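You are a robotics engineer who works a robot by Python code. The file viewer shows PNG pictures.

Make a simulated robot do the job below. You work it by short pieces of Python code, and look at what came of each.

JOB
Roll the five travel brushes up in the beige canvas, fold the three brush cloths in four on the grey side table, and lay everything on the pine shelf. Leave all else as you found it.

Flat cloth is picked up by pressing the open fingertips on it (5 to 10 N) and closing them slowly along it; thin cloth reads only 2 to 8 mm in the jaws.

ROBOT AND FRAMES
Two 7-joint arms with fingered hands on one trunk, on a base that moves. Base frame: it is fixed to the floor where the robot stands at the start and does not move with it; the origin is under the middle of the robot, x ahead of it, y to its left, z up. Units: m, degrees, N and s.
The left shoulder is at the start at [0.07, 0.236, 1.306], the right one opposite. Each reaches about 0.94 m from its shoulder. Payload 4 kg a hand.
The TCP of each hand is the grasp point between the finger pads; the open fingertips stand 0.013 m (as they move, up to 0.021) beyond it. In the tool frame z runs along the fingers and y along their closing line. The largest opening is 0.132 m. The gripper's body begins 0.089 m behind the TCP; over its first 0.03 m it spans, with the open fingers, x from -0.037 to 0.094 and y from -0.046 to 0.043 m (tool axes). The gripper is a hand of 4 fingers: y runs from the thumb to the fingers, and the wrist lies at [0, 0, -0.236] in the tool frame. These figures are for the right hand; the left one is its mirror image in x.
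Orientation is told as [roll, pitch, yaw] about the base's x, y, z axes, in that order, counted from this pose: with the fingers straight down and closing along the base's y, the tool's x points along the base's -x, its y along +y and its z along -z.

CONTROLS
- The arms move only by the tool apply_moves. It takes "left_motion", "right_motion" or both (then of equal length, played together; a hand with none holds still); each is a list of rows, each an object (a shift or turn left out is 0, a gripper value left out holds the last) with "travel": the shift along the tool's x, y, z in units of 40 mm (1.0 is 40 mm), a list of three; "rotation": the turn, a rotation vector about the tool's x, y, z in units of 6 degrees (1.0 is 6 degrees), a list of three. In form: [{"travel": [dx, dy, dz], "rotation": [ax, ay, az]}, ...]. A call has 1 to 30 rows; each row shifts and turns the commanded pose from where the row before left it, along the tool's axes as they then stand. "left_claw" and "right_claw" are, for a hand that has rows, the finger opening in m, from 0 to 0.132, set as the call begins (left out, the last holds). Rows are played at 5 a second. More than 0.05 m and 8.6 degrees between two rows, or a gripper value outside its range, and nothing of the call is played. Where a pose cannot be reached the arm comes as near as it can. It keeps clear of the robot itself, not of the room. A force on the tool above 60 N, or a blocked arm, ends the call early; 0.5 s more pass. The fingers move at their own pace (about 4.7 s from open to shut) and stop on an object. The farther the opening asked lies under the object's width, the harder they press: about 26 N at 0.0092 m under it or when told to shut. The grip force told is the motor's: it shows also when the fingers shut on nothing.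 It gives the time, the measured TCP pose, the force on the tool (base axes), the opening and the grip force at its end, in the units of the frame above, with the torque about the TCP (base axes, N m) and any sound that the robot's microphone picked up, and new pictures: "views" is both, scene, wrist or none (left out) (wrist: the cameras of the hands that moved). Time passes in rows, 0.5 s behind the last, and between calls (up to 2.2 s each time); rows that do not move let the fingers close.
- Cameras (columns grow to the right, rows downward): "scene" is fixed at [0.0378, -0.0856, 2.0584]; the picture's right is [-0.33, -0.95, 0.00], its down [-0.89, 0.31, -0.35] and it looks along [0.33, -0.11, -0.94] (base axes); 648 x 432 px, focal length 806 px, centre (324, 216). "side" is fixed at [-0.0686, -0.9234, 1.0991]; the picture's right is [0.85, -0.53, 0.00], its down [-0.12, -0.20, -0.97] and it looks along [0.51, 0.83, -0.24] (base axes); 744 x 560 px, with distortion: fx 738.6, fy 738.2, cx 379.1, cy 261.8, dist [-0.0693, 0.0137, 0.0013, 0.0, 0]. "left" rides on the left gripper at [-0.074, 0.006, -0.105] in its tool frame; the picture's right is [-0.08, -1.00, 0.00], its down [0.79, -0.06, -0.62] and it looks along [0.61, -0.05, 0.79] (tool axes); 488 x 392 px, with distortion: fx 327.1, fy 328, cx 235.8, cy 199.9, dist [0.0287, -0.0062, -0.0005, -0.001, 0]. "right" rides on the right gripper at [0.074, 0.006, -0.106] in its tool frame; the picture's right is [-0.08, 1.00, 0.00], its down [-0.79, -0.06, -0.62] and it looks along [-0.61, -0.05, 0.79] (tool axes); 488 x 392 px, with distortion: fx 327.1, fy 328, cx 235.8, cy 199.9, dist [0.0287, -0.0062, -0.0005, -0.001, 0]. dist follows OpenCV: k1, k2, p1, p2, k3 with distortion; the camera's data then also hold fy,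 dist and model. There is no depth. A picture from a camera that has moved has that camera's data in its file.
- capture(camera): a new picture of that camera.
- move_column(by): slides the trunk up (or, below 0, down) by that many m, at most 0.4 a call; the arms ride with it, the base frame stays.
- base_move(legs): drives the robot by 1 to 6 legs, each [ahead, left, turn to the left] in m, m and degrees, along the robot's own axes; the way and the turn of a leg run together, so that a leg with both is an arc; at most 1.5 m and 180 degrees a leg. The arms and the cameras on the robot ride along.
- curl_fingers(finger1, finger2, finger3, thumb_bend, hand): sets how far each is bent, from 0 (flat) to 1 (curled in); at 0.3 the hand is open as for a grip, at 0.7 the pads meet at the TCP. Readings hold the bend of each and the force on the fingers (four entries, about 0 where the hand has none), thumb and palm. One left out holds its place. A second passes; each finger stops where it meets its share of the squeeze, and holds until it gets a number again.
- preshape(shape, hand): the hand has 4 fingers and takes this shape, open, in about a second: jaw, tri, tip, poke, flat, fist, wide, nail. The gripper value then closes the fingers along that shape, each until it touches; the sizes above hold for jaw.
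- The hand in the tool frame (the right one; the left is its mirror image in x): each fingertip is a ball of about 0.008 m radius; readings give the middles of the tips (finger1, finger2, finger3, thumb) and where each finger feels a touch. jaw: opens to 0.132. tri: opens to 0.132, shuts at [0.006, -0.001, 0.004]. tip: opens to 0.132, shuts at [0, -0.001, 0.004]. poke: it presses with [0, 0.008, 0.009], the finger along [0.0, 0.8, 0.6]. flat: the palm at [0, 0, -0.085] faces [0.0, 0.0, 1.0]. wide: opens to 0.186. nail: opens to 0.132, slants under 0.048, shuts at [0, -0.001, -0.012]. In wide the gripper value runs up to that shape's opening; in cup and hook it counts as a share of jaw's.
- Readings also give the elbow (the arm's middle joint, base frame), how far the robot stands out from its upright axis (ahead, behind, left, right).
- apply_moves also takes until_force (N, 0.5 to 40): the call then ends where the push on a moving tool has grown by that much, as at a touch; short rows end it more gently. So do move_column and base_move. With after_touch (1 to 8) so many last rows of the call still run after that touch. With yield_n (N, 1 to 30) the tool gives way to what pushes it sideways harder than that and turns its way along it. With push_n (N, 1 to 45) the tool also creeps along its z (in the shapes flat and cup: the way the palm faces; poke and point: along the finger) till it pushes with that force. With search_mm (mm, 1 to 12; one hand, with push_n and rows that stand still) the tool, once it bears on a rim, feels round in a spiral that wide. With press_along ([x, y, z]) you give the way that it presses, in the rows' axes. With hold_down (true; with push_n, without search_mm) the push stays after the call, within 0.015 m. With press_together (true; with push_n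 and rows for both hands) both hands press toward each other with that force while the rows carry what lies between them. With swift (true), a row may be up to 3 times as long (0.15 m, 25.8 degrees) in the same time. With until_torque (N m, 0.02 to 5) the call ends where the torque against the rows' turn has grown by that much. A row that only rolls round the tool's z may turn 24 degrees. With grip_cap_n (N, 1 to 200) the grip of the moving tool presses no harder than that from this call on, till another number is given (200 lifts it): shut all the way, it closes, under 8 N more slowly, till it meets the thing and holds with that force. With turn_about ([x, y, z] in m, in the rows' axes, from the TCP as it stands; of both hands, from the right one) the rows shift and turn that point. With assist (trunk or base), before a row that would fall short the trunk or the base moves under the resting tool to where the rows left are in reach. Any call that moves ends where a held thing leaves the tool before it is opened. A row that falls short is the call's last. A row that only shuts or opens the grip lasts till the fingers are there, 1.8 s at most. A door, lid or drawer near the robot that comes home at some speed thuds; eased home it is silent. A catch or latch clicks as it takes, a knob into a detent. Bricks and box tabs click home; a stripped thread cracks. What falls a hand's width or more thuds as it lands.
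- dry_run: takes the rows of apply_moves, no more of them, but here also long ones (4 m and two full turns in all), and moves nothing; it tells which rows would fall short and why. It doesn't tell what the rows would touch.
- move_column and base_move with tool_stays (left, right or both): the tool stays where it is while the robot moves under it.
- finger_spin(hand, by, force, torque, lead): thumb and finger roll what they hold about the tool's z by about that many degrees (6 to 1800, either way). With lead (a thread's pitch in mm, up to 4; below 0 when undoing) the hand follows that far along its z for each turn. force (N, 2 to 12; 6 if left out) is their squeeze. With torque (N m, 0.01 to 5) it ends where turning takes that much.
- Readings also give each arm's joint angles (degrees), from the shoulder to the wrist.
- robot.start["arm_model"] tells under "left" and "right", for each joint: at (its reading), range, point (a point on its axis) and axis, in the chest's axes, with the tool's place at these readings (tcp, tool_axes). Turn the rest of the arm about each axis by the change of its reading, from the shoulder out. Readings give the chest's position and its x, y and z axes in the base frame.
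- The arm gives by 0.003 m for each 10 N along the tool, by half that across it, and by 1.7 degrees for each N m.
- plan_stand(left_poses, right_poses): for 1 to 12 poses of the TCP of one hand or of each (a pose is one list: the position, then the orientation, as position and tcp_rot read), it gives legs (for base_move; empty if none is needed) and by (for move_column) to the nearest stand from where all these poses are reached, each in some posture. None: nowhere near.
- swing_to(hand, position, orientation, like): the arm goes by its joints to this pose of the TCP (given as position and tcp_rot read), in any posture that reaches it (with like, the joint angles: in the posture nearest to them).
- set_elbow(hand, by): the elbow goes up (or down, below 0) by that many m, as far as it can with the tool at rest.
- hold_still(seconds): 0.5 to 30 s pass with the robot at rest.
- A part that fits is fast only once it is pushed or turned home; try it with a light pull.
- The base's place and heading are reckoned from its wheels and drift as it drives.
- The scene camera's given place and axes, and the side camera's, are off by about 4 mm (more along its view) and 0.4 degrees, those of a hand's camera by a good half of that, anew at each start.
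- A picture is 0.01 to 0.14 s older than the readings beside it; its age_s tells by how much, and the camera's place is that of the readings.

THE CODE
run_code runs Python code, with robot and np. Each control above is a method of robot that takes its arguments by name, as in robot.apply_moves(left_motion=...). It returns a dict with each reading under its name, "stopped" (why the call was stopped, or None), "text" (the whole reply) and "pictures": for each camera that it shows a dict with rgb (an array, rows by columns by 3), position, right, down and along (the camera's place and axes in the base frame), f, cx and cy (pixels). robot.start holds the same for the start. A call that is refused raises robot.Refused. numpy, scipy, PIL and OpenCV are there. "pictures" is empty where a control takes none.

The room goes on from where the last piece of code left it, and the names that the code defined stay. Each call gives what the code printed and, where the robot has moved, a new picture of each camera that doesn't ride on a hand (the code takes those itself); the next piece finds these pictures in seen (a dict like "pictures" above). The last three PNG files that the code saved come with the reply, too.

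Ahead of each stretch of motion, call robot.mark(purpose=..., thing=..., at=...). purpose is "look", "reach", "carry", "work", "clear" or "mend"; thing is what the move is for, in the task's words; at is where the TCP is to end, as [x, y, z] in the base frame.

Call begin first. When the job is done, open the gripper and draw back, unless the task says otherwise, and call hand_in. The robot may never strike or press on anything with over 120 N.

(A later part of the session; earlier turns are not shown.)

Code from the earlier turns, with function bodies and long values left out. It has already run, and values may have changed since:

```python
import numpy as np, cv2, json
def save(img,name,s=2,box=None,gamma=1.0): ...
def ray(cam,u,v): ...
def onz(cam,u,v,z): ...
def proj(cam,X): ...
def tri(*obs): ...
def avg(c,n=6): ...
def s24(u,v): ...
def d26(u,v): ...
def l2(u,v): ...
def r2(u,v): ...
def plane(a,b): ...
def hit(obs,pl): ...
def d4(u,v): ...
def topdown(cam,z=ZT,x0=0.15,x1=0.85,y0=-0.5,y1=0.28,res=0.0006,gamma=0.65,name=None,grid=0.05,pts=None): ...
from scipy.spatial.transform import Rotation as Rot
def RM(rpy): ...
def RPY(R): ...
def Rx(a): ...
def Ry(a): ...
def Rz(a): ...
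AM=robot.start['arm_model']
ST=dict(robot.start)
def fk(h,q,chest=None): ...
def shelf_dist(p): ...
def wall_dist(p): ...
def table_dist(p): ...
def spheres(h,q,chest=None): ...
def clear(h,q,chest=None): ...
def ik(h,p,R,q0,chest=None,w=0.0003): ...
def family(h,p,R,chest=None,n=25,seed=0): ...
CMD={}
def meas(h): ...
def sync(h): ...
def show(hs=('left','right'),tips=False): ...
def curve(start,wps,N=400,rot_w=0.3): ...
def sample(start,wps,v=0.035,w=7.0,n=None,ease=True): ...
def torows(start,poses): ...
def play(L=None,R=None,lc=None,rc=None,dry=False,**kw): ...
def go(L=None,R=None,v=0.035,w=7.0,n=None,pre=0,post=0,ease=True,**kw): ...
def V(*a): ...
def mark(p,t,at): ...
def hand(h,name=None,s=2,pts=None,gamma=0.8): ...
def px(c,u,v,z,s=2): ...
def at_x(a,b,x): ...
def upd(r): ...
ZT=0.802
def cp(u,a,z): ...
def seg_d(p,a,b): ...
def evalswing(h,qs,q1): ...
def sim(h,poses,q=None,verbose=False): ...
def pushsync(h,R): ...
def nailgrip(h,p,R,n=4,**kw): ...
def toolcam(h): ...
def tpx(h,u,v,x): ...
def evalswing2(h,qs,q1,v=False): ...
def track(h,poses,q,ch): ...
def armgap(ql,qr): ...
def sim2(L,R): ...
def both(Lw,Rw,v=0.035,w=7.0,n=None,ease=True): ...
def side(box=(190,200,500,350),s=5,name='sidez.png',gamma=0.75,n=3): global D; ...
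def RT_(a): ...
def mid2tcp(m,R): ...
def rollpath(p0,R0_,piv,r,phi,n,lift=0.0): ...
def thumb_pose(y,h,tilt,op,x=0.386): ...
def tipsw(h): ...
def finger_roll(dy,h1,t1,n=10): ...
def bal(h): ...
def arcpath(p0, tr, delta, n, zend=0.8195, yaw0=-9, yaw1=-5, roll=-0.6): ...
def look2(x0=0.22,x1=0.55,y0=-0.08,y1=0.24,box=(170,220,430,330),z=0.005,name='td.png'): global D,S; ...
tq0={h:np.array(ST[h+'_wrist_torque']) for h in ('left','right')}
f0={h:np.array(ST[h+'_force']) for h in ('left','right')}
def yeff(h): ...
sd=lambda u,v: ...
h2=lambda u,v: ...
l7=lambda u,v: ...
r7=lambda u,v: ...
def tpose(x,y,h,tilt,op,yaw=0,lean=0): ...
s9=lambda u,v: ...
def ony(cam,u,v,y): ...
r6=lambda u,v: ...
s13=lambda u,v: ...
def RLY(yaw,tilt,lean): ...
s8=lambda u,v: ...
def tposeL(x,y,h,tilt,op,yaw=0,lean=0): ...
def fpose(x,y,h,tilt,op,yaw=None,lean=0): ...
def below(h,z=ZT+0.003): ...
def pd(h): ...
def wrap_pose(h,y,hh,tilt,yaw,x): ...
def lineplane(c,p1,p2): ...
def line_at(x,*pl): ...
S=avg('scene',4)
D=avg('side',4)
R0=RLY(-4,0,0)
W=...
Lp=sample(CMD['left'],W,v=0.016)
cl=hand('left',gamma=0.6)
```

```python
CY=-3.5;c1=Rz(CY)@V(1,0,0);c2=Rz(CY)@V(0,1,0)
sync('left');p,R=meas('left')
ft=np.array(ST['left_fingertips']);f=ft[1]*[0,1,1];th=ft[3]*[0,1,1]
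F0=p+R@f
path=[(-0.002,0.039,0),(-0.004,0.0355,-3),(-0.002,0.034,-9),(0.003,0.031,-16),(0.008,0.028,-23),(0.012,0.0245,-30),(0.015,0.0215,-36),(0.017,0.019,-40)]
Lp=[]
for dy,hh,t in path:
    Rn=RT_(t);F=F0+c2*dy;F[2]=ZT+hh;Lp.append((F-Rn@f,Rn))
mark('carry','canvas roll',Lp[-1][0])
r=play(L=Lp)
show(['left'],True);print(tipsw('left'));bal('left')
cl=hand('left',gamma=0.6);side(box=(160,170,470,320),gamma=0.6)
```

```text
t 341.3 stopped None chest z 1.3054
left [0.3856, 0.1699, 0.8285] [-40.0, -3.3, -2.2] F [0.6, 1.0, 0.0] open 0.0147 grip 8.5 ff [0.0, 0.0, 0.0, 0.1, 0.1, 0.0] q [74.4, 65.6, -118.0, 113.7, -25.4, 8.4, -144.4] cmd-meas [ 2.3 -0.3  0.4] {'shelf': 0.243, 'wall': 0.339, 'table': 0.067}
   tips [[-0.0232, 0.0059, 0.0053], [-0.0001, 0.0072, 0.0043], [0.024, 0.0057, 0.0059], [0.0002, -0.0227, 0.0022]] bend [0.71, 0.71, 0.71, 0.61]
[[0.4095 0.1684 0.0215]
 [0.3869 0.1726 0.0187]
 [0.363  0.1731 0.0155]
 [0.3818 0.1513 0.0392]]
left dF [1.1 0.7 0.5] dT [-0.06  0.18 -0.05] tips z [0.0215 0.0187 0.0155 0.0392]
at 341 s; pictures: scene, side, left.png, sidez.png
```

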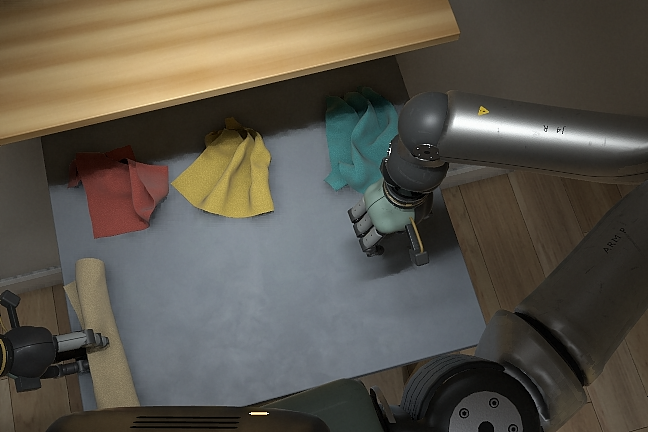

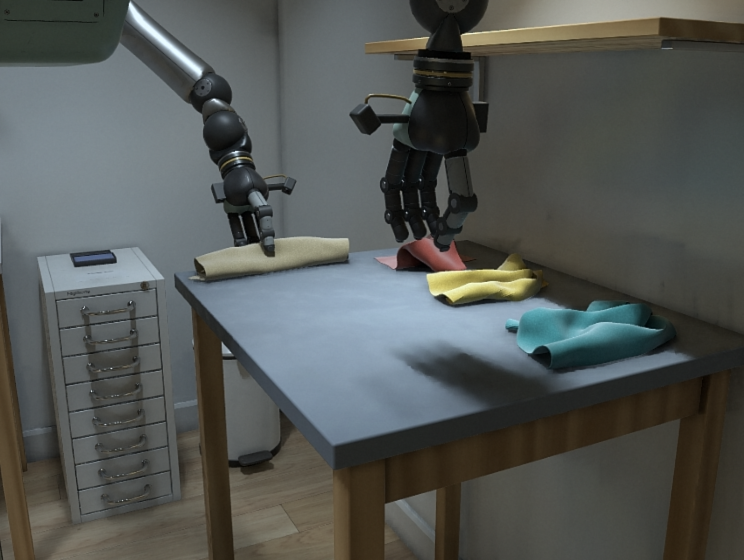

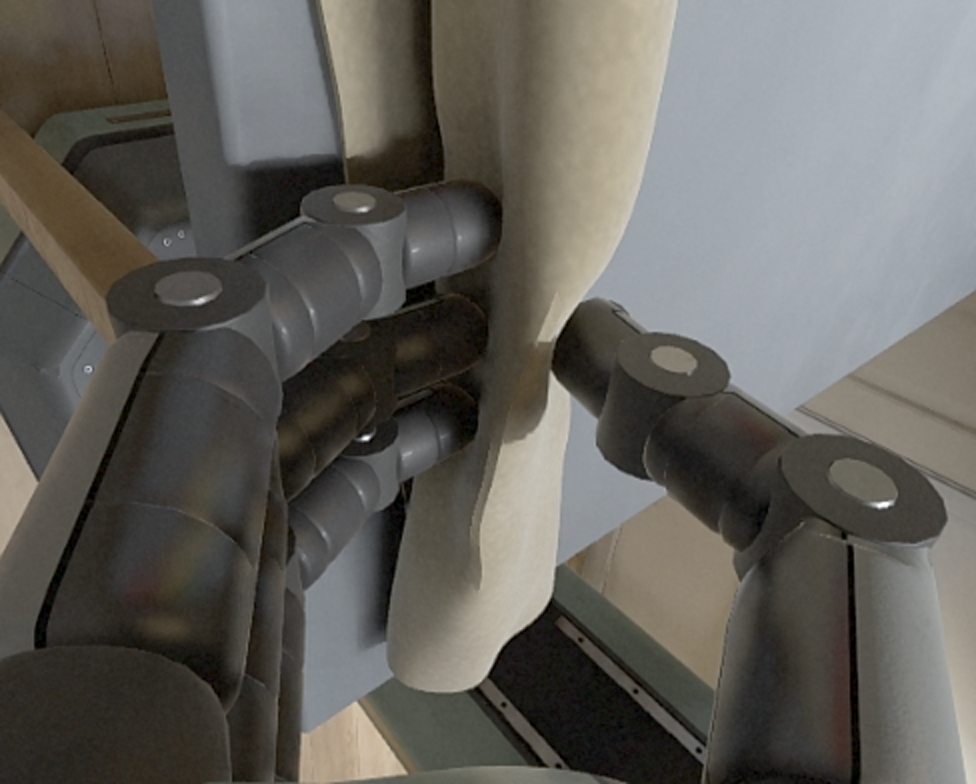

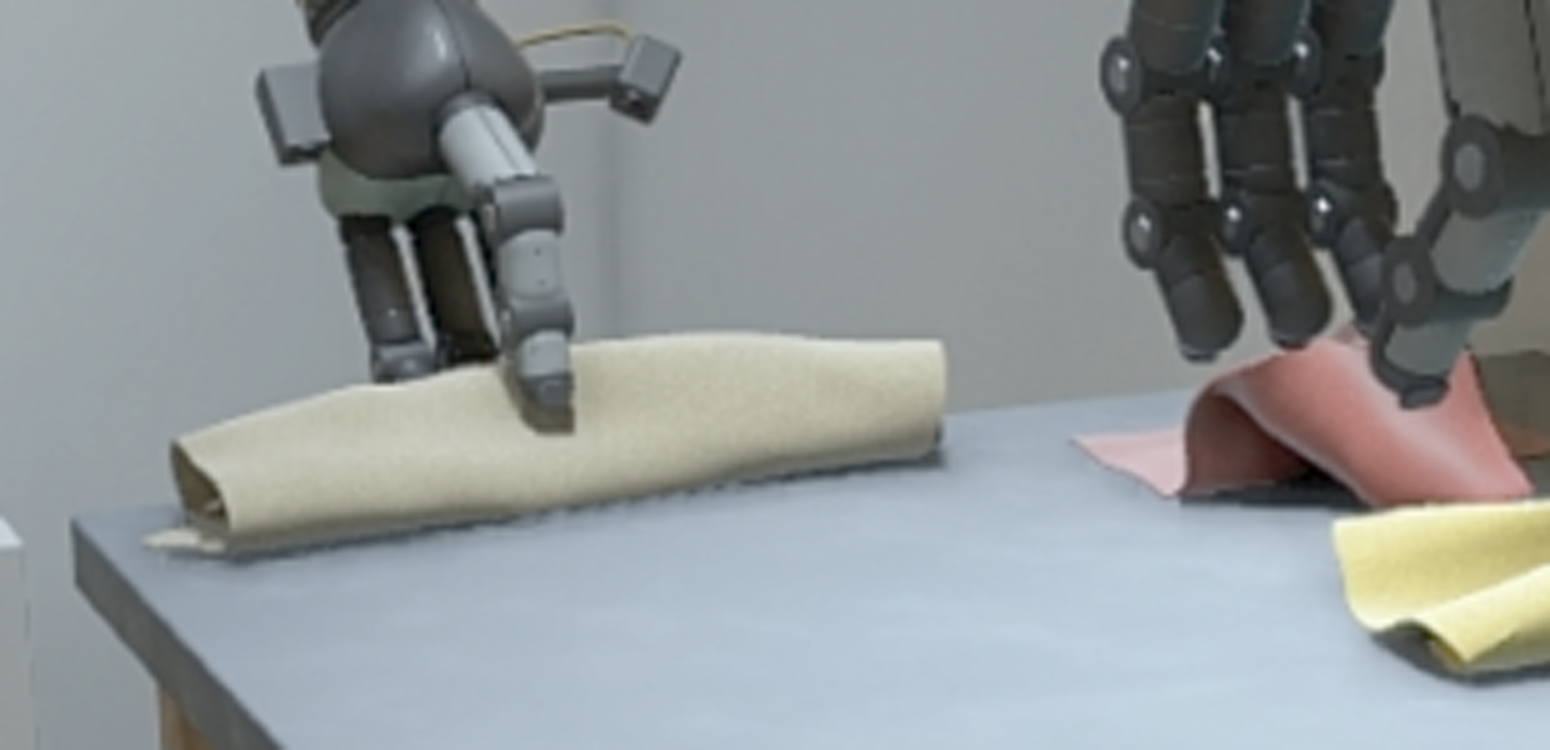

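```python
sync('left');p,R=meas('left');T=p+R@(np.array(ST['left_fingertips'][3])*[0,1,1])
ty=[-0.0227,-0.0227,-0.024,-0.0265,-0.029,-0.0295,-0.0295]
tilts=[-37,-31,-25,-19,-14,-11,-9];dy=[0,1.5,3,4.5,6,7,7];dh=[0,-.5,-1.5,-2.5,-3,-3,-1]
Lp=[]
for a,t,y,h in zip(ty,tilts,dy,dh):
    Rn=RT_(t);Lp.append((T+c2*y*0.001+V(0,0,h*0.001)-Rn@V(0,a,0.003),Rn))
q=Lp[-1][0]
Lp+=sample(Lp[-1],[(q+V(0,0.004,0.03),RT_(-8)),(q+V(0,0.02,0.075),RT_(-6))],n=5)
mark('clear','canvas roll',Lp[-1][0])
r=play(L=Lp,lc=0.04)
show(['left'],True)
cl=hand('left',gamma=0.6);side(box=(160,190,400,310),s=6,gamma=0.6)
S=avg('scene',4);topdown(S,ZT+0.01,0.22,0.58,0.05,0.26,0.0004,name='top.png',grid=0.02)
```

```text
t 344.1 stopped None chest z 1.3041
left [0.389, 0.207, 0.9136] [-6.3, 2.6, -4.7] F [-0.5, 0.7, -0.4] open 0.0402 grip 0.0 ff [0.1, 0.0, 0.0, 0.0, 0.0, 0.0] q [98.2, 51.1, -116.8, 126.2, -65.4, -2.9, -112.5] cmd-meas [-2.   0.6 -0.1] {'shelf': 0.147, 'wall': 0.327, 'table': 0.174}
   tips [[-0.0226, 0.0286, 0.0049], [0.0001, 0.0283, 0.0048], [0.0241, 0.028, 0.0053], [0.0, -0.0304, 0.0043]] bend [0.58, 0.58, 0.58, 0.58]
at 344 s; pictures: scene, side, left.png, sidez.png, top.png
```

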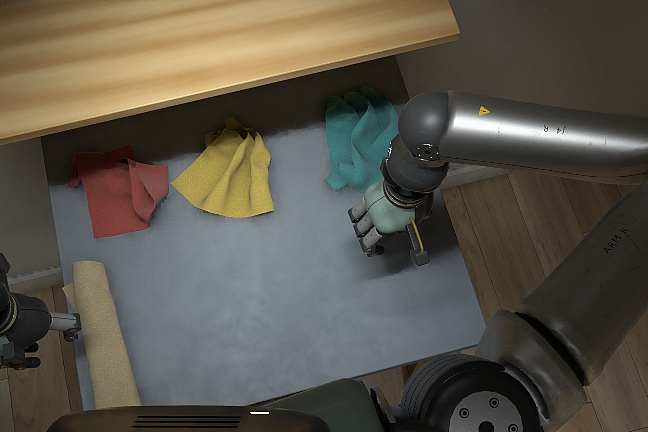

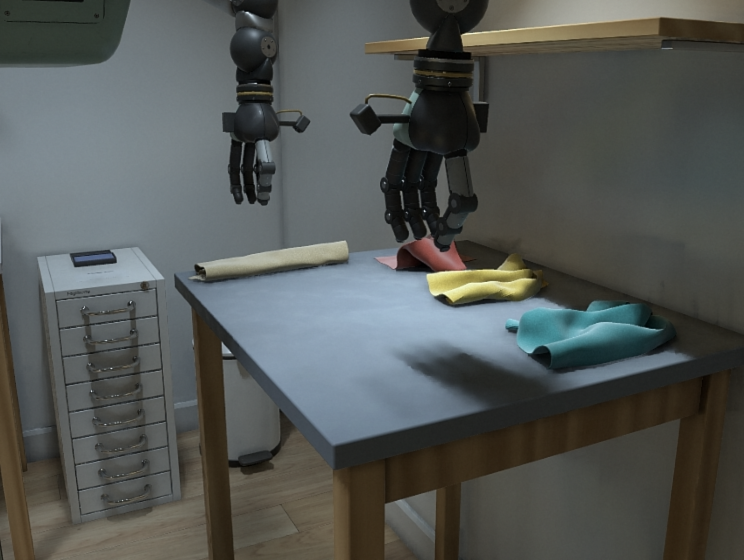

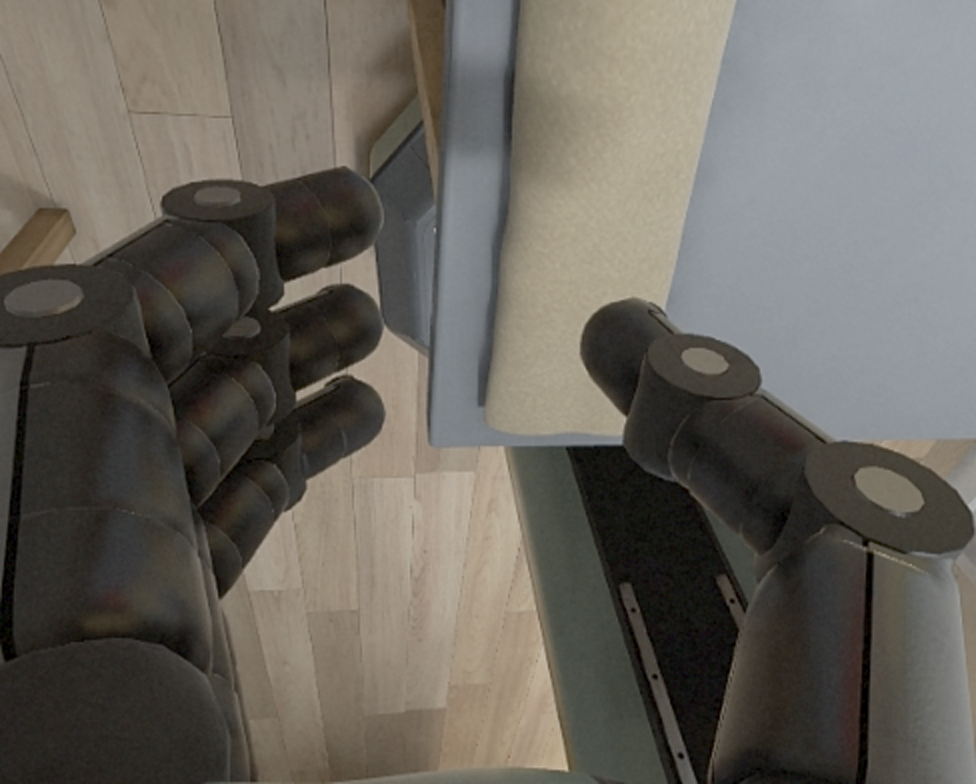

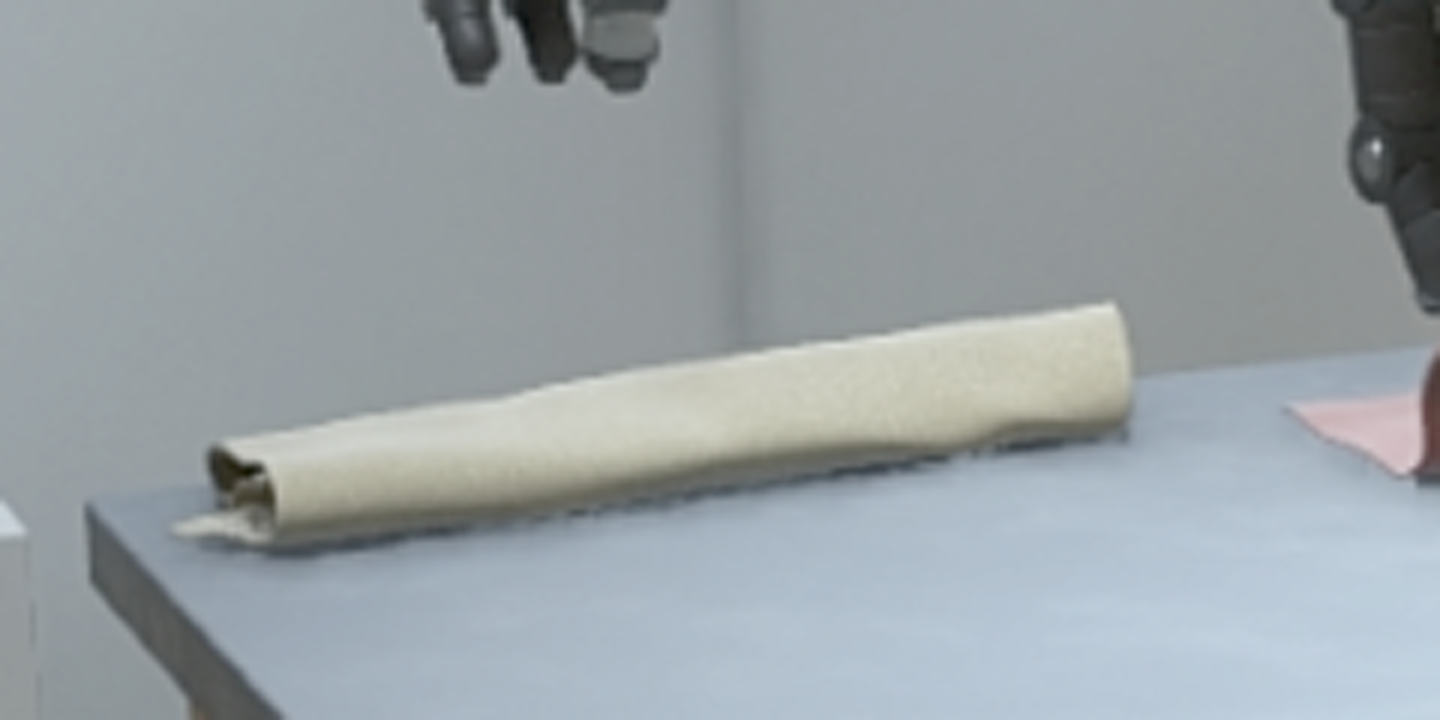

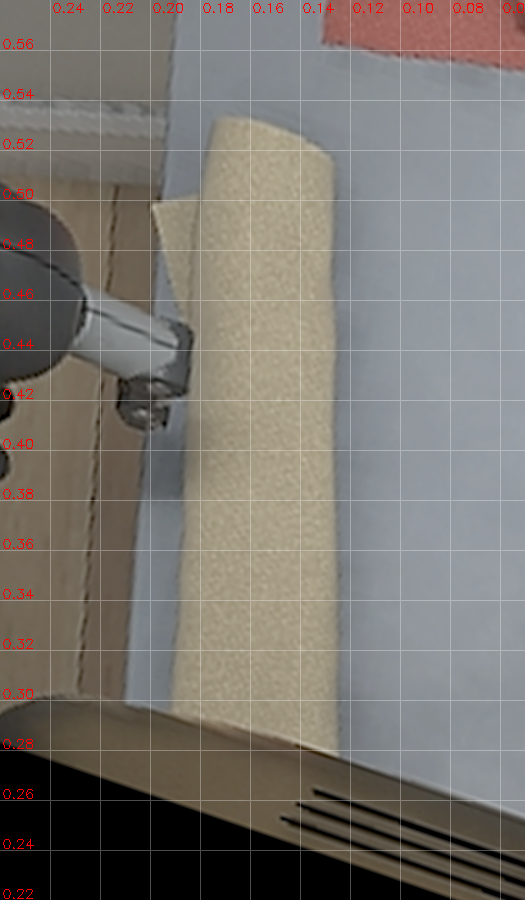

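```python
S=avg('scene',10);D=avg('side',10)
topdown(S,ZT+0.008,0.44,0.76,-0.46,0.2,0.00042,name='top.png',grid=0.02,gamma=0.6)
save(D['rgb'],'sidez.png',5,box=(365,220,690,380),gamma=0.6)
cr=hand('right',gamma=0.7)
```

```text
at 344 s; pictures: top.png, sidez.png, right.png
```

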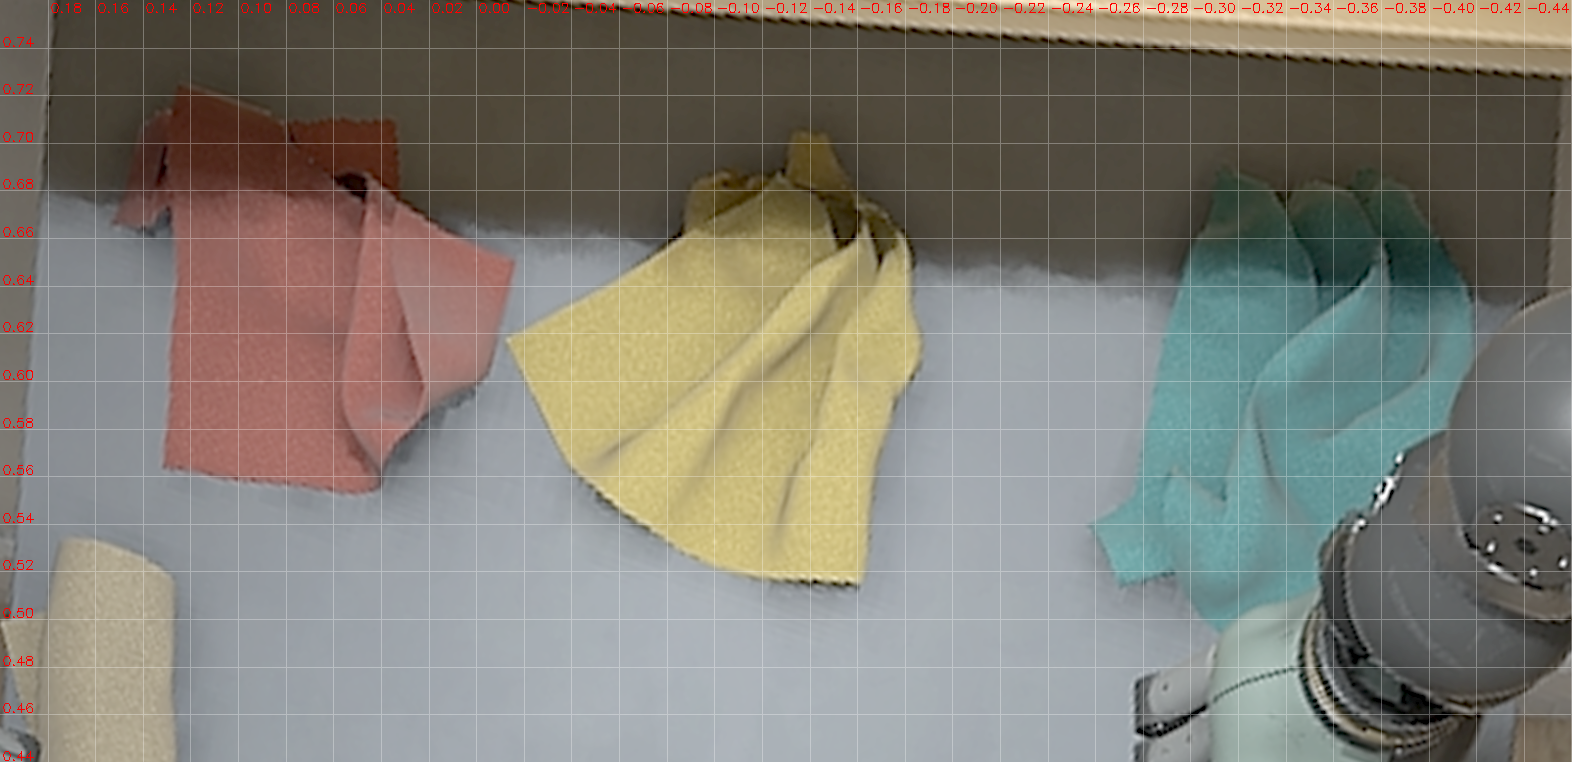

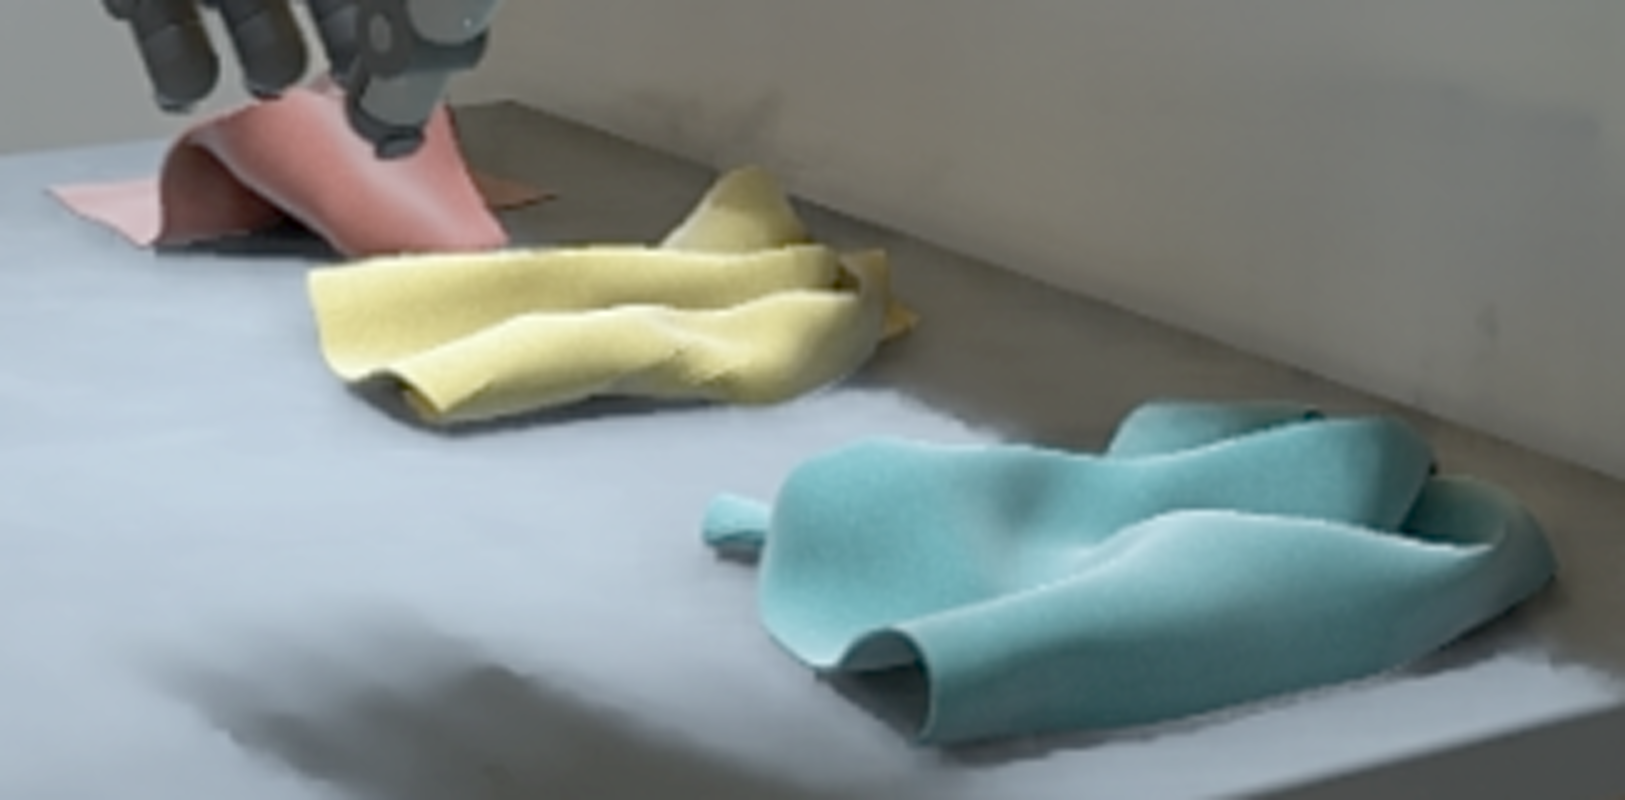

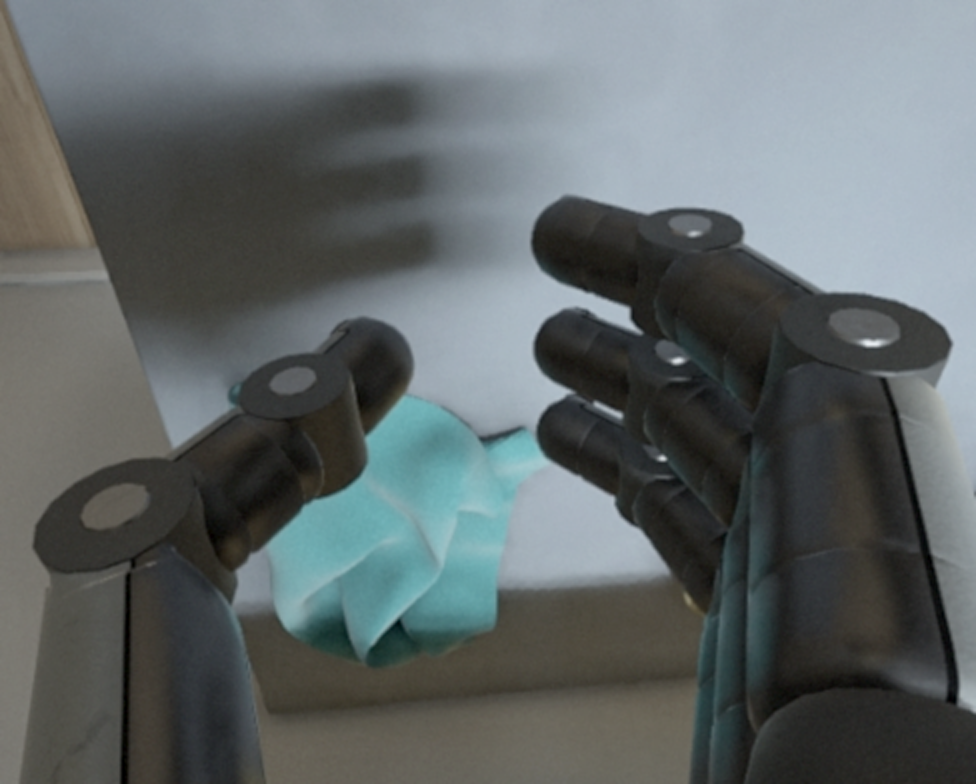

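```python
for h in ('left','right'): print(h,AM[h]['range'],ST[h+'_joint angles'])
def reach_map(h,p,yaws,lean=0,tilt=0):
    q0=np.array(ST[h+'_joint angles'],float);out=[]
    q0,e=ik(h,p,RLY(0,tilt,lean),q0)
    for sgn in (1,-1):
        q=q0.copy()
        for y in yaws:
            q,e=ik(h,p,RLY(sgn*y,tilt,lean),q)
            if e>0.02: break
            last=(sgn*y,q.round(0).astype(int).tolist(),clear(h,q)['shelf'])
        out.append(last if e<=0.02 or y>yaws[0] else None)
    print(h,p,out)
for p in (V(0.35,0.05,0.82),V(0.35,-0.05,0.82),V(0.45,-0.05,0.82),V(0.35,-0.15,0.82),V(0.45,-0.2,0.82),V(0.4,-0.05,1.05)):
    reach_map('left',p,list(range(0,181,15)))
for p in (V(0.35,-0.35,0.82),V(0.35,-0.25,0.82),V(0.45,-0.25,0.82),V(0.35,-0.1,0.82),V(0.4,-0.25,1.05)):
    reach_map('right',p,list(range(0,181,15)))
```

```text
left [[-66.0, 170.0], [-23.0, 147.0], [-147.0, 147.0], [2.0, 144.0], [-84.0, 84.0], [-115.0, 115.0], [-172.0, 172.0]] [98.2, 51.1, -116.8, 126.2, -65.4, -2.9, -112.5]
right [[-66.0, 170.0], [-23.0, 147.0], [-147.0, 147.0], [2.0, 144.0], [-84.0, 84.0], [-115.0, 115.0], [-172.0, 172.0]] [105.9, 69.2, -118.9, 130.5, -71.1, -2.1, 59.0]
left [0.35 0.05 0.82] [(180, [69, 20, -100, 112, -82, -25, 87], 0.142), (-90, [100, 2, -137, 116, -43, -9, -170], 0.15)]
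left [ 0.35 -0.05  0.82] [(180, [70, 3, -100, 99, -82, -22, 91], 0.133), (-105, [107, -21, -142, 106, -30, 3, -170], 0.167)]
left [ 0.45 -0.05  0.82] [(180, [69, 3, -93, 80, -82, -20, 71], 0.043), (-90, [103, -15, -143, 90, -34, 13, -170], 0.084)]
left [ 0.35 -0.15  0.82] [(180, [68, -14, -99, 79, -82, -20, 88], 0.134), (-90, [89, -21, -122, 85, -58, 2, -168], 0.153)]
left [ 0.45 -0.2   0.82] [None, None]
left [ 0.4  -0.05  1.05] [(180, [105, 4, -95, 107, -82, 14, 98], 0.116), (-105, [141, -9, -131, 113, -27, 30, -170], 0.116)]
right [ 0.35 -0.35  0.82] [(180, [101, 64, -143, 121, -50, -16, -126], 0.129), (-120, [75, 72, -108, 120, -63, -20, 170], 0.126)]
right [ 0.35 -0.25  0.82] [(180, [98, 45, -140, 125, -49, -19, -105], 0.129), (-90, [81, 54, -116, 124, -64, -23, 161], 0.125)]
right [ 0.45 -0.25  0.82] [(180, [103, 35, -145, 109, -41, -3, -107], 0.049), (-105, [78, 48, -106, 105, -68, -14, 166], 0.037)]
right [ 0.35 -0.1   0.82] [(180, [96, 15, -135, 120, -48, -15, -78], 0.123), (-75, [76, 28, -109, 118, -73, -23, 170], 0.11)]
right [ 0.4  -0.25  1.05] [(180, [121, 54, -115, 132, -78, 13, -99], 0.052), (-90, [116, 55, -110, 132, -82, 13, 170], 0.101)]
at 344 s; pictures: none, as the robot has not moved
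```

```python
sync('left');sync('right')
Rw=[(V(0.45,-0.21,0.915),RLY(0,2,6)),(V(0.50,-0.16,0.875),RLY(0,0,10))]
Lw=[(V(0.40,0.13,0.92),RLY(8,-2,0)),(V(0.44,0.04,0.91),RLY(25,0,4))]
Lp,Rp=both(Lw,Rw,v=0.03);print(len(Lp));sim2(Lp,Rp)
r=play(Lp,Rp,dry=True)
if 'every row' in r['text']:
    mark('reach','yellow cloth',(0.53,-0.15,0.82))
    r=play(Lp+[Lp[-1]],Rp+[Rp[-1]],lc=0.032,rc=0.04)
    show();cl=hand('left',gamma=0.7);cr=hand('right',gamma=0.8)
```

```text
9
gap 0.109 shelf 0.045 table 0.133 err 0.0 [  94.   16. -110.  110.  -71.   -7.  -68.] [  93.   34. -117.  109.  -62.  -15.   78.]
every row is in reach
left fingertips at the last pose, as now bent (base frame): [[0.465, 0.081, 0.904], [0.445, 0.072, 0.903], [0.424, 0.062, 0.901], [0.469, 0.019, 0.905]]
right fingertips at the last pose, as now bent (base frame): [[0.465, -0.129, 0.868], [0.488, -0.13, 0.872], [0.51, -0.13, 0.875], [0.487, -0.172, 0.872]]
t 347.0 stopped None chest z 1.3053
left [0.4565, 0.0459, 0.9086] [-0.7, -3.2, 25.0] F [-0.3, 0.6, -0.7] open 0.033 grip 0.1 ff [0.0, 0.0, 0.0, 0.0, 0.0, 0.0] q [93.7, 16.7, -109.8, 107.2, -71.7, -5.5, -65.5] cmd-meas [-16.5  -5.9   1.4] {'shelf': 0.085, 'wall': 0.271, 'table': 0.17}
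right [0.4865, -0.1491, 0.8766] [1.2, -10.6, -0.3] F [0.1, 0.2, 0.0] open 0.0396 grip 0.0 ff [0.0, 0.0, 0.1, 0.0, 0.1, 0.1] q [92.5, 34.0, -116.3, 113.0, -62.5, -17.8, 76.3] cmd-meas [ 13.5 -10.9  -1.6] {'shelf': 0.063, 'wall': 0.278, 'table': 0.137}
at 347 s; pictures: scene, side, left.png, right.png
```

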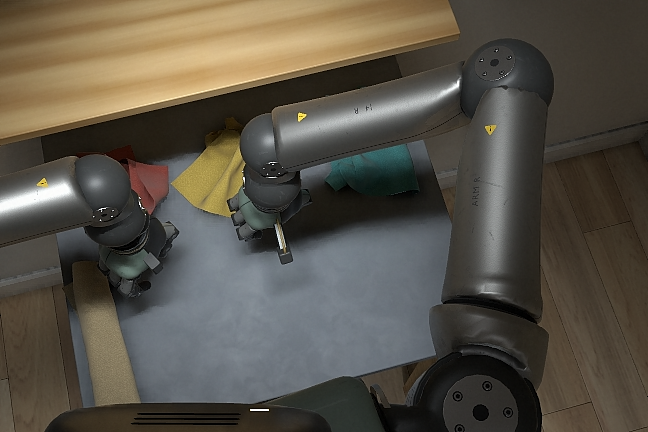

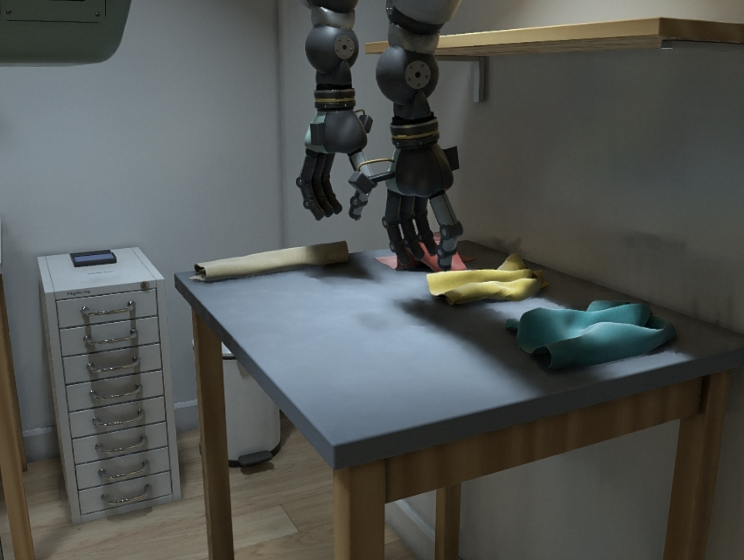

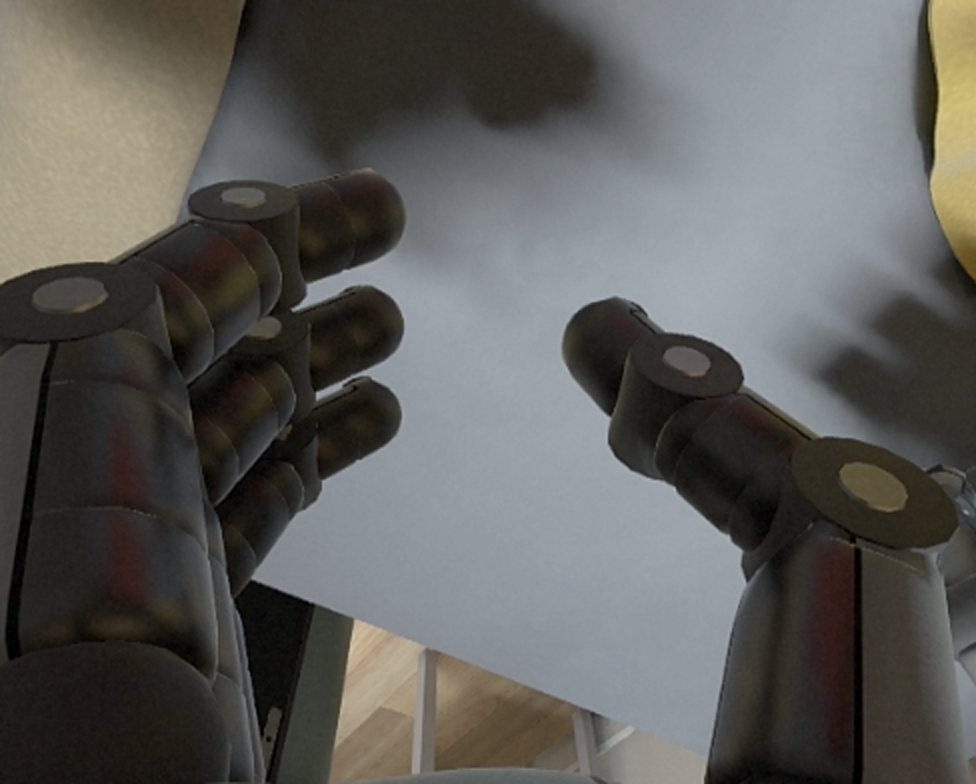

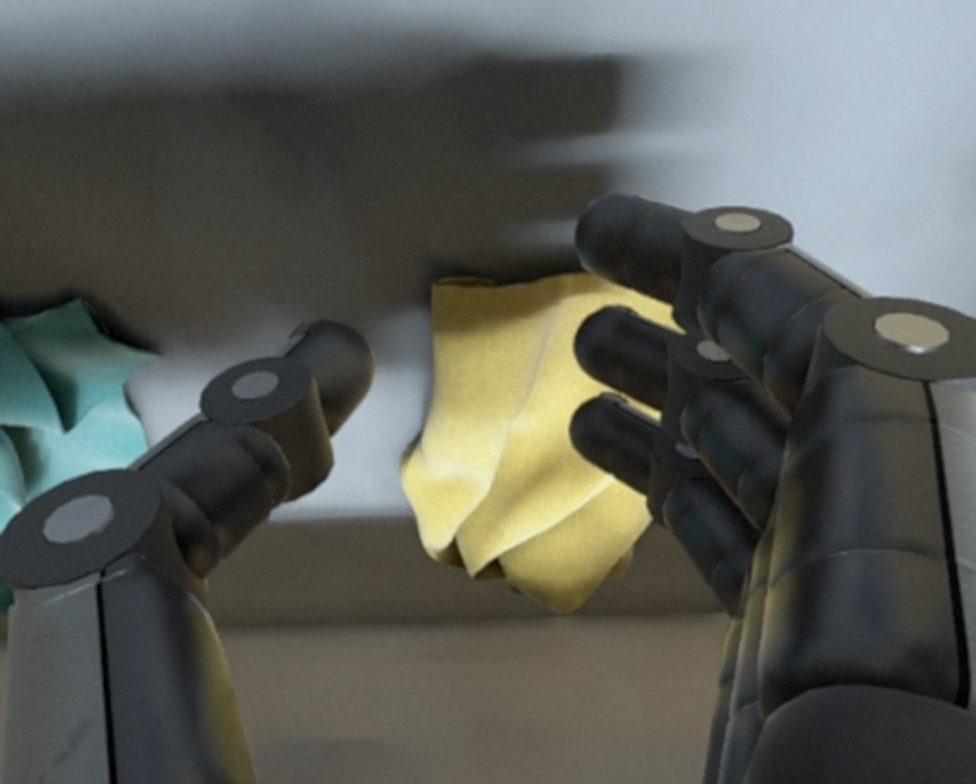

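```python
R0=np.diag([-1.,1.,-1.])
import types
used=set()
for k,f_ in list(globals().items()):
    if isinstance(f_,types.FunctionType) and f_.__globals__ is globals():
        def names(c):
            s=set(c.co_names)
            for x in c.co_consts:
                if isinstance(x,types.CodeType): s|=names(x)
            return s
        used|={n_ for n_ in names(f_.__code__) if n_ in globals() and not isinstance(globals()[n_],(types.FunctionType,types.ModuleType,type))}
print(sorted(used))
sync('left');sync('right')
for h in ('left','right'):
    p,R,_=fk(h,np.array(ST[h+'_joint angles']));print(h,p.round(4),meas(h)[0],np.degrees(Rot.from_matrix(R@meas(h)[1].T).magnitude()).round(2))
save(avg('right',4)['rgb'],'rz.png',6,box=(185,115,345,320),gamma=0.8)
for uv in ((432,283),(497,283),(580,275),(430,420),(402,470)): print(uv,px(cr,*uv,ZT+0.008))
```

```text
['AM', 'C0', 'CMD', 'CY', 'D', 'D0', 'E1', 'E2', 'P', 'R0', 'S', 'S0', 'SH0', 'ST', 'T', 'TC', 'ZT', 'c1', 'c2', 'f0', 'robot', 'tq0']
left [0.4535 0.0474 0.9101] [0.4565 0.0459 0.9086] 0.24
right [ 0.484  -0.1477  0.8785] [ 0.4865 -0.1491  0.8766] 0.25
(432, 283) [ 0.5169 -0.1614  0.81  ]
(497, 283) [ 0.5189 -0.1419  0.81  ]
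(580, 275) [ 0.5186 -0.1169  0.81  ]
(430, 420) [ 0.5805 -0.1701  0.81  ]
(402, 470) [ 0.6108 -0.1855  0.81  ]
at 347 s; pictures: rz.png
```

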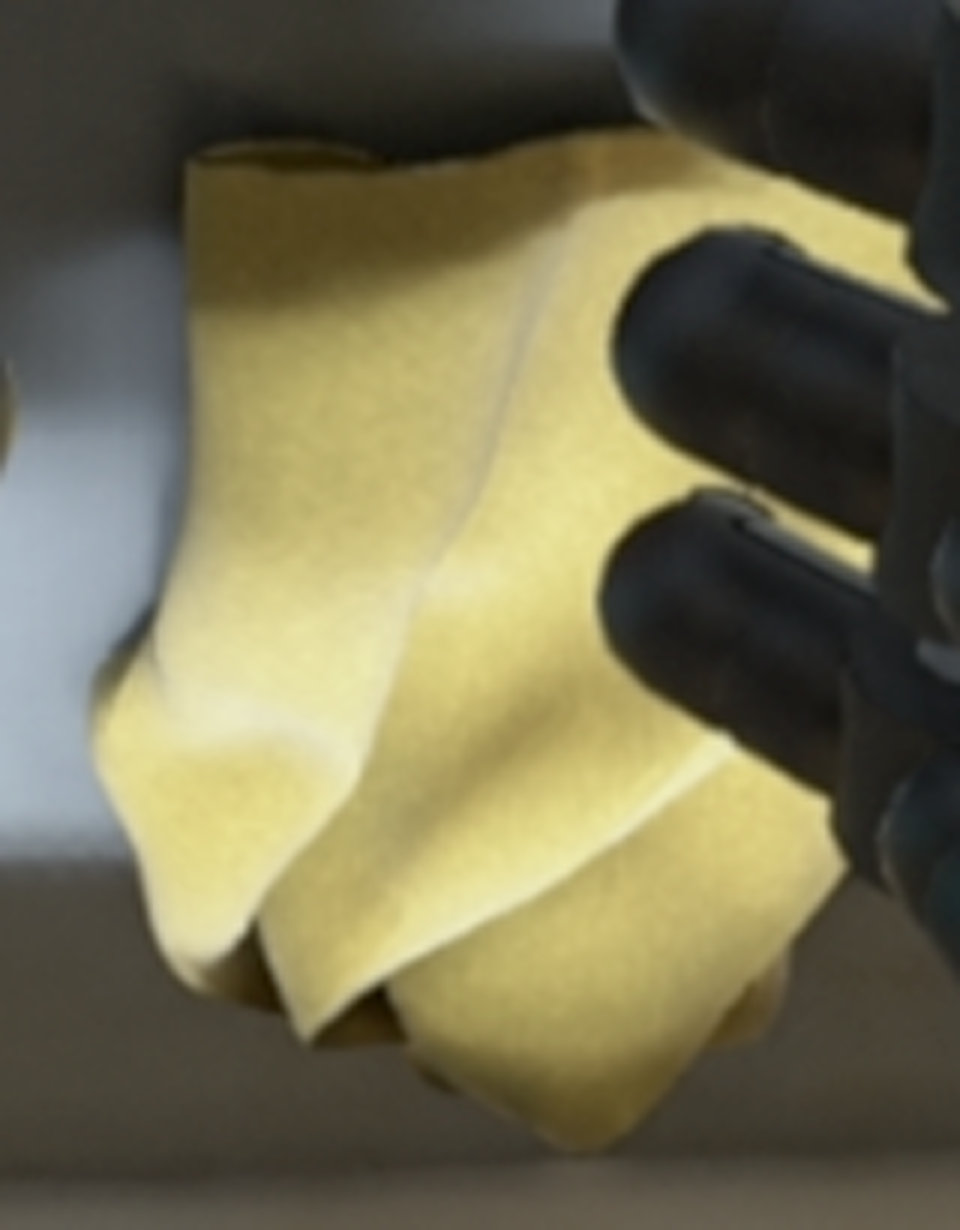

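```python
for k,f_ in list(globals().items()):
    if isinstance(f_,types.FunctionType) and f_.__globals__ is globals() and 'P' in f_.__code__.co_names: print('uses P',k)
def clr(h,p,R):
    q,e=ik(h,p,R,np.array(ST[h+'_joint angles'],float));return clear(h,q)['shelf'],round(e,3)
for lean in (0,4,6,8,10,14,20,26):
    print(lean,'B',clr('right',V(0.532,-0.147,0.817),RLY(0,0,lean)),'A',clr('left',V(0.605,-0.04,0.817),RLY(0,0,lean)),'red',clr('left',V(0.58,0.11,0.817),RLY(0,0,lean)),'teal',clr('right',V(0.53,-0.285,0.817),RLY(0,0,lean)))
```

```text
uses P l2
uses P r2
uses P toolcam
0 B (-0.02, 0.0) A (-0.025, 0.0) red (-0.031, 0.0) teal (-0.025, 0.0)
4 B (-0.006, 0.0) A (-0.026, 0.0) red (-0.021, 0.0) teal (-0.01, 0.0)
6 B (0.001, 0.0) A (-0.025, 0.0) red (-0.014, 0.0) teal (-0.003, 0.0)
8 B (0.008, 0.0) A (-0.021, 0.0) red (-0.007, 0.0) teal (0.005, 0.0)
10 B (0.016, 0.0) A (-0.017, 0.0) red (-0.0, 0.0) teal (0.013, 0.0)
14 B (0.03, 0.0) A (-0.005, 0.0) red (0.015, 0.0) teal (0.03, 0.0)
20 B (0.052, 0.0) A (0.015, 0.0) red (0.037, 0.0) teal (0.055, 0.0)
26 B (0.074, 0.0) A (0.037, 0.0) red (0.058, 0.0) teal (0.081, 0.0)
at 347 s; pictures: none, as the robot has not moved
```

```python
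def tips_tool(h,op):
    s=1 if h=='right' else -1
    return np.array([[0.023*s,op/2+0.008,0.005],[0,op/2+0.008,0.005],[-0.023*s,op/2+0.008,0.005],[0,-(op/2+0.0095),0.0035]])
RAD=np.array([0.008,0.008,0.008,0.0095])
def touch_z(h,R,op,gap=0.0015):
    t=tips_tool(h,op)@R.T;low=t[:,2]-RAD;return ZT+gap-low.min(),(low-low.min()).round(4)
RB=RLY(-25,0,14)
zt,lo=touch_z('right',RB,0.0375);print(zt,lo)
pB=V(0.539,-0.147,zt);print((pB+tips_tool('right',0.0375)@RB.T).round(4))
Rp=sample(CMD['right'],[(pB+V(-0.012,0,0.032),RLY(-20,0,14)),(pB+V(0,0,0.014),RB)],v=0.02);sim('right',Rp+[(pB,RB)])
mark('reach','yellow cloth',pB)
r=play(R=Rp+[Rp[-1]],rc=0.0365)
show(['right']);print(tipsw('right'))
f0['right']=np.array(ST['right_force']);tq0['right']=np.array(ST['right_wrist_torque'])
cr=hand('right',gamma=0.7,pts=below('right'))
```

```text
0.8192843323025845 [0.0006 0.0057 0.0107 0.    ]
[[ 0.531  -0.113   0.8121]
 [ 0.5512 -0.1228  0.8172]
 [ 0.5714 -0.1325  0.8222]
 [ 0.5283 -0.1726  0.813 ]]
sim right end q [  84.   30. -115.   98.  -56.  -22.   90.] err 0.0 {'shelf': 0.02, 'wall': 0.229, 'table': 0.076}
t 348.7 stopped None chest z 1.3066
right [0.5391, -0.1473, 0.8331] [5.7, -12.5, -25.3] F [0.5, 0.2, -0.1] open 0.0372 grip 0.0 ff [0.0, 0.0, 0.1, 0.1, 0.0, 0.0] q [85.7, 30.2, -115.2, 99.9, -58.3, -21.2, 92.0] cmd-meas [-0.1  0.3  0.2] {'shelf': 0.022, 'wall': 0.232, 'table': 0.092}
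[[ 0.5311 -0.1146  0.0236]
 [ 0.55   -0.1246  0.0291]
 [ 0.5714 -0.1338  0.0336]
 [ 0.5286 -0.172   0.025 ]]
at 349 s; pictures: scene, side, right.png
```

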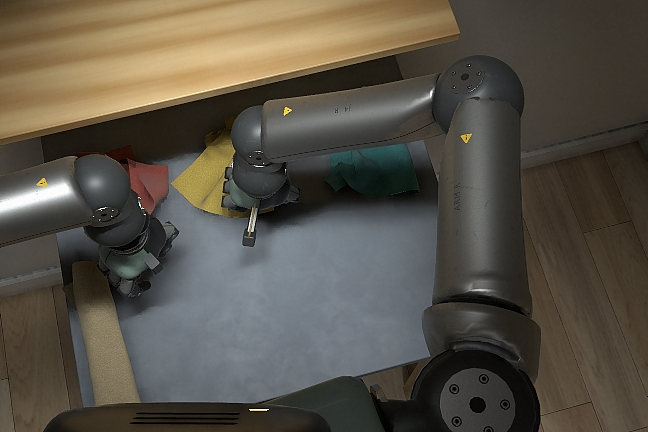

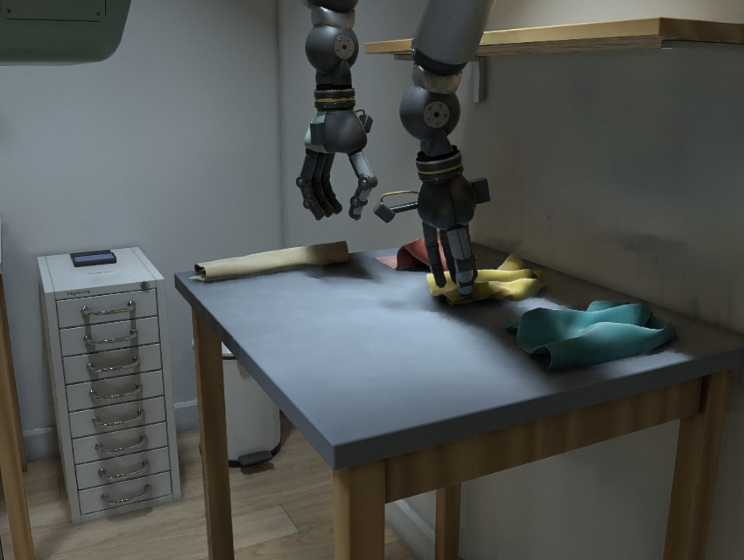

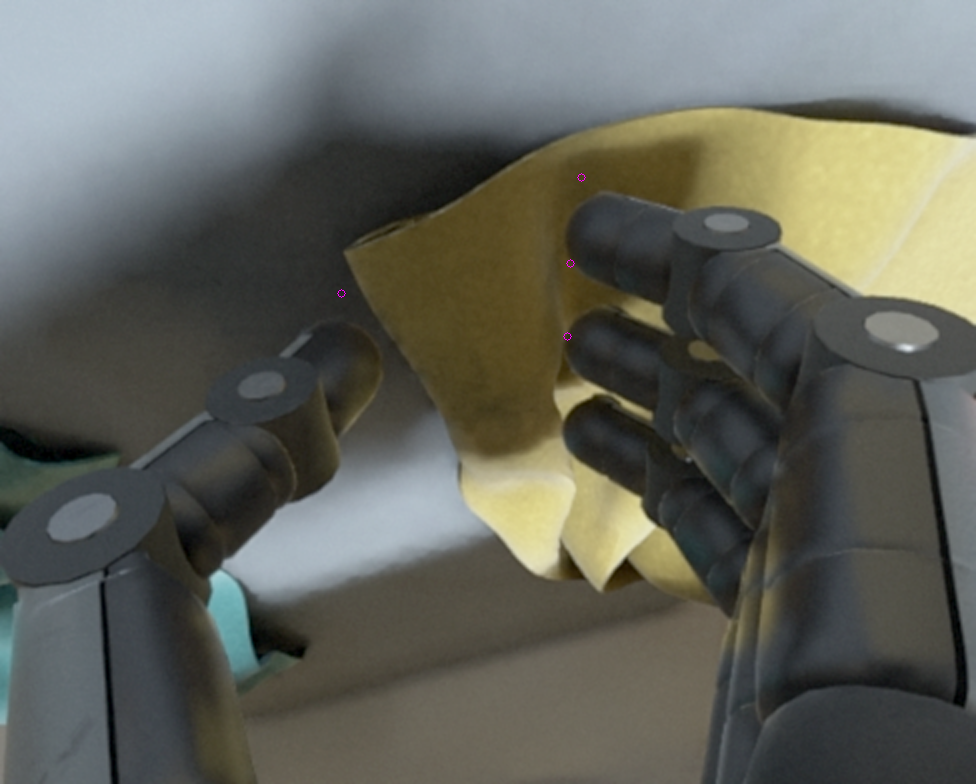

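```python
pB2=pB+V(-0.002,0.001,0.001)
r=go(R=[(pB2,RB)],n=3,ease=False)
r=play(R=[CMD['right']]*3,push_n=5)
bal('right');print(yeff('right'))
pushsync('right',RB)
r=play(R=[CMD['right']]*10,rc=0,push_n=5,grip_cap_n=8)
show(['right'],True);print(pd('right'))
cr=hand('right',gamma=0.7);side(box=(365,220,600,340),s=6)
```

```text
right dF [-0.4 -0.7  4.4] dT [-0.07  0.04  0.01] tips z [0.0102 0.0157 0.0202 0.0116]
-0.01586294518715689
t 355.8 stopped None chest z 1.3066
right [0.5382, -0.1451, 0.8194] [5.9, -12.4, -25.4] F [0.5, 1.1, 5.3] open 0.0 grip 8.0 ff [1.2, 0.0, 0.0, 0.1, 0.0, 0.0] q [83.9, 29.8, -115.3, 98.4, -56.9, -22.0, 90.8] cmd-meas [0. 0. 0.] {'shelf': 0.025, 'wall': 0.233, 'table': 0.078}
   tips [[0.0235, -0.0003, 0.0029], [0.0006, 0.0067, 0.0073], [-0.0228, -0.003, 0.0043], [-0.0001, -0.0102, 0.0037]] bend [0.73, 0.7, 0.74, 0.7]
0.0169
at 356 s; pictures: scene, side, right.png, sidez.png
```

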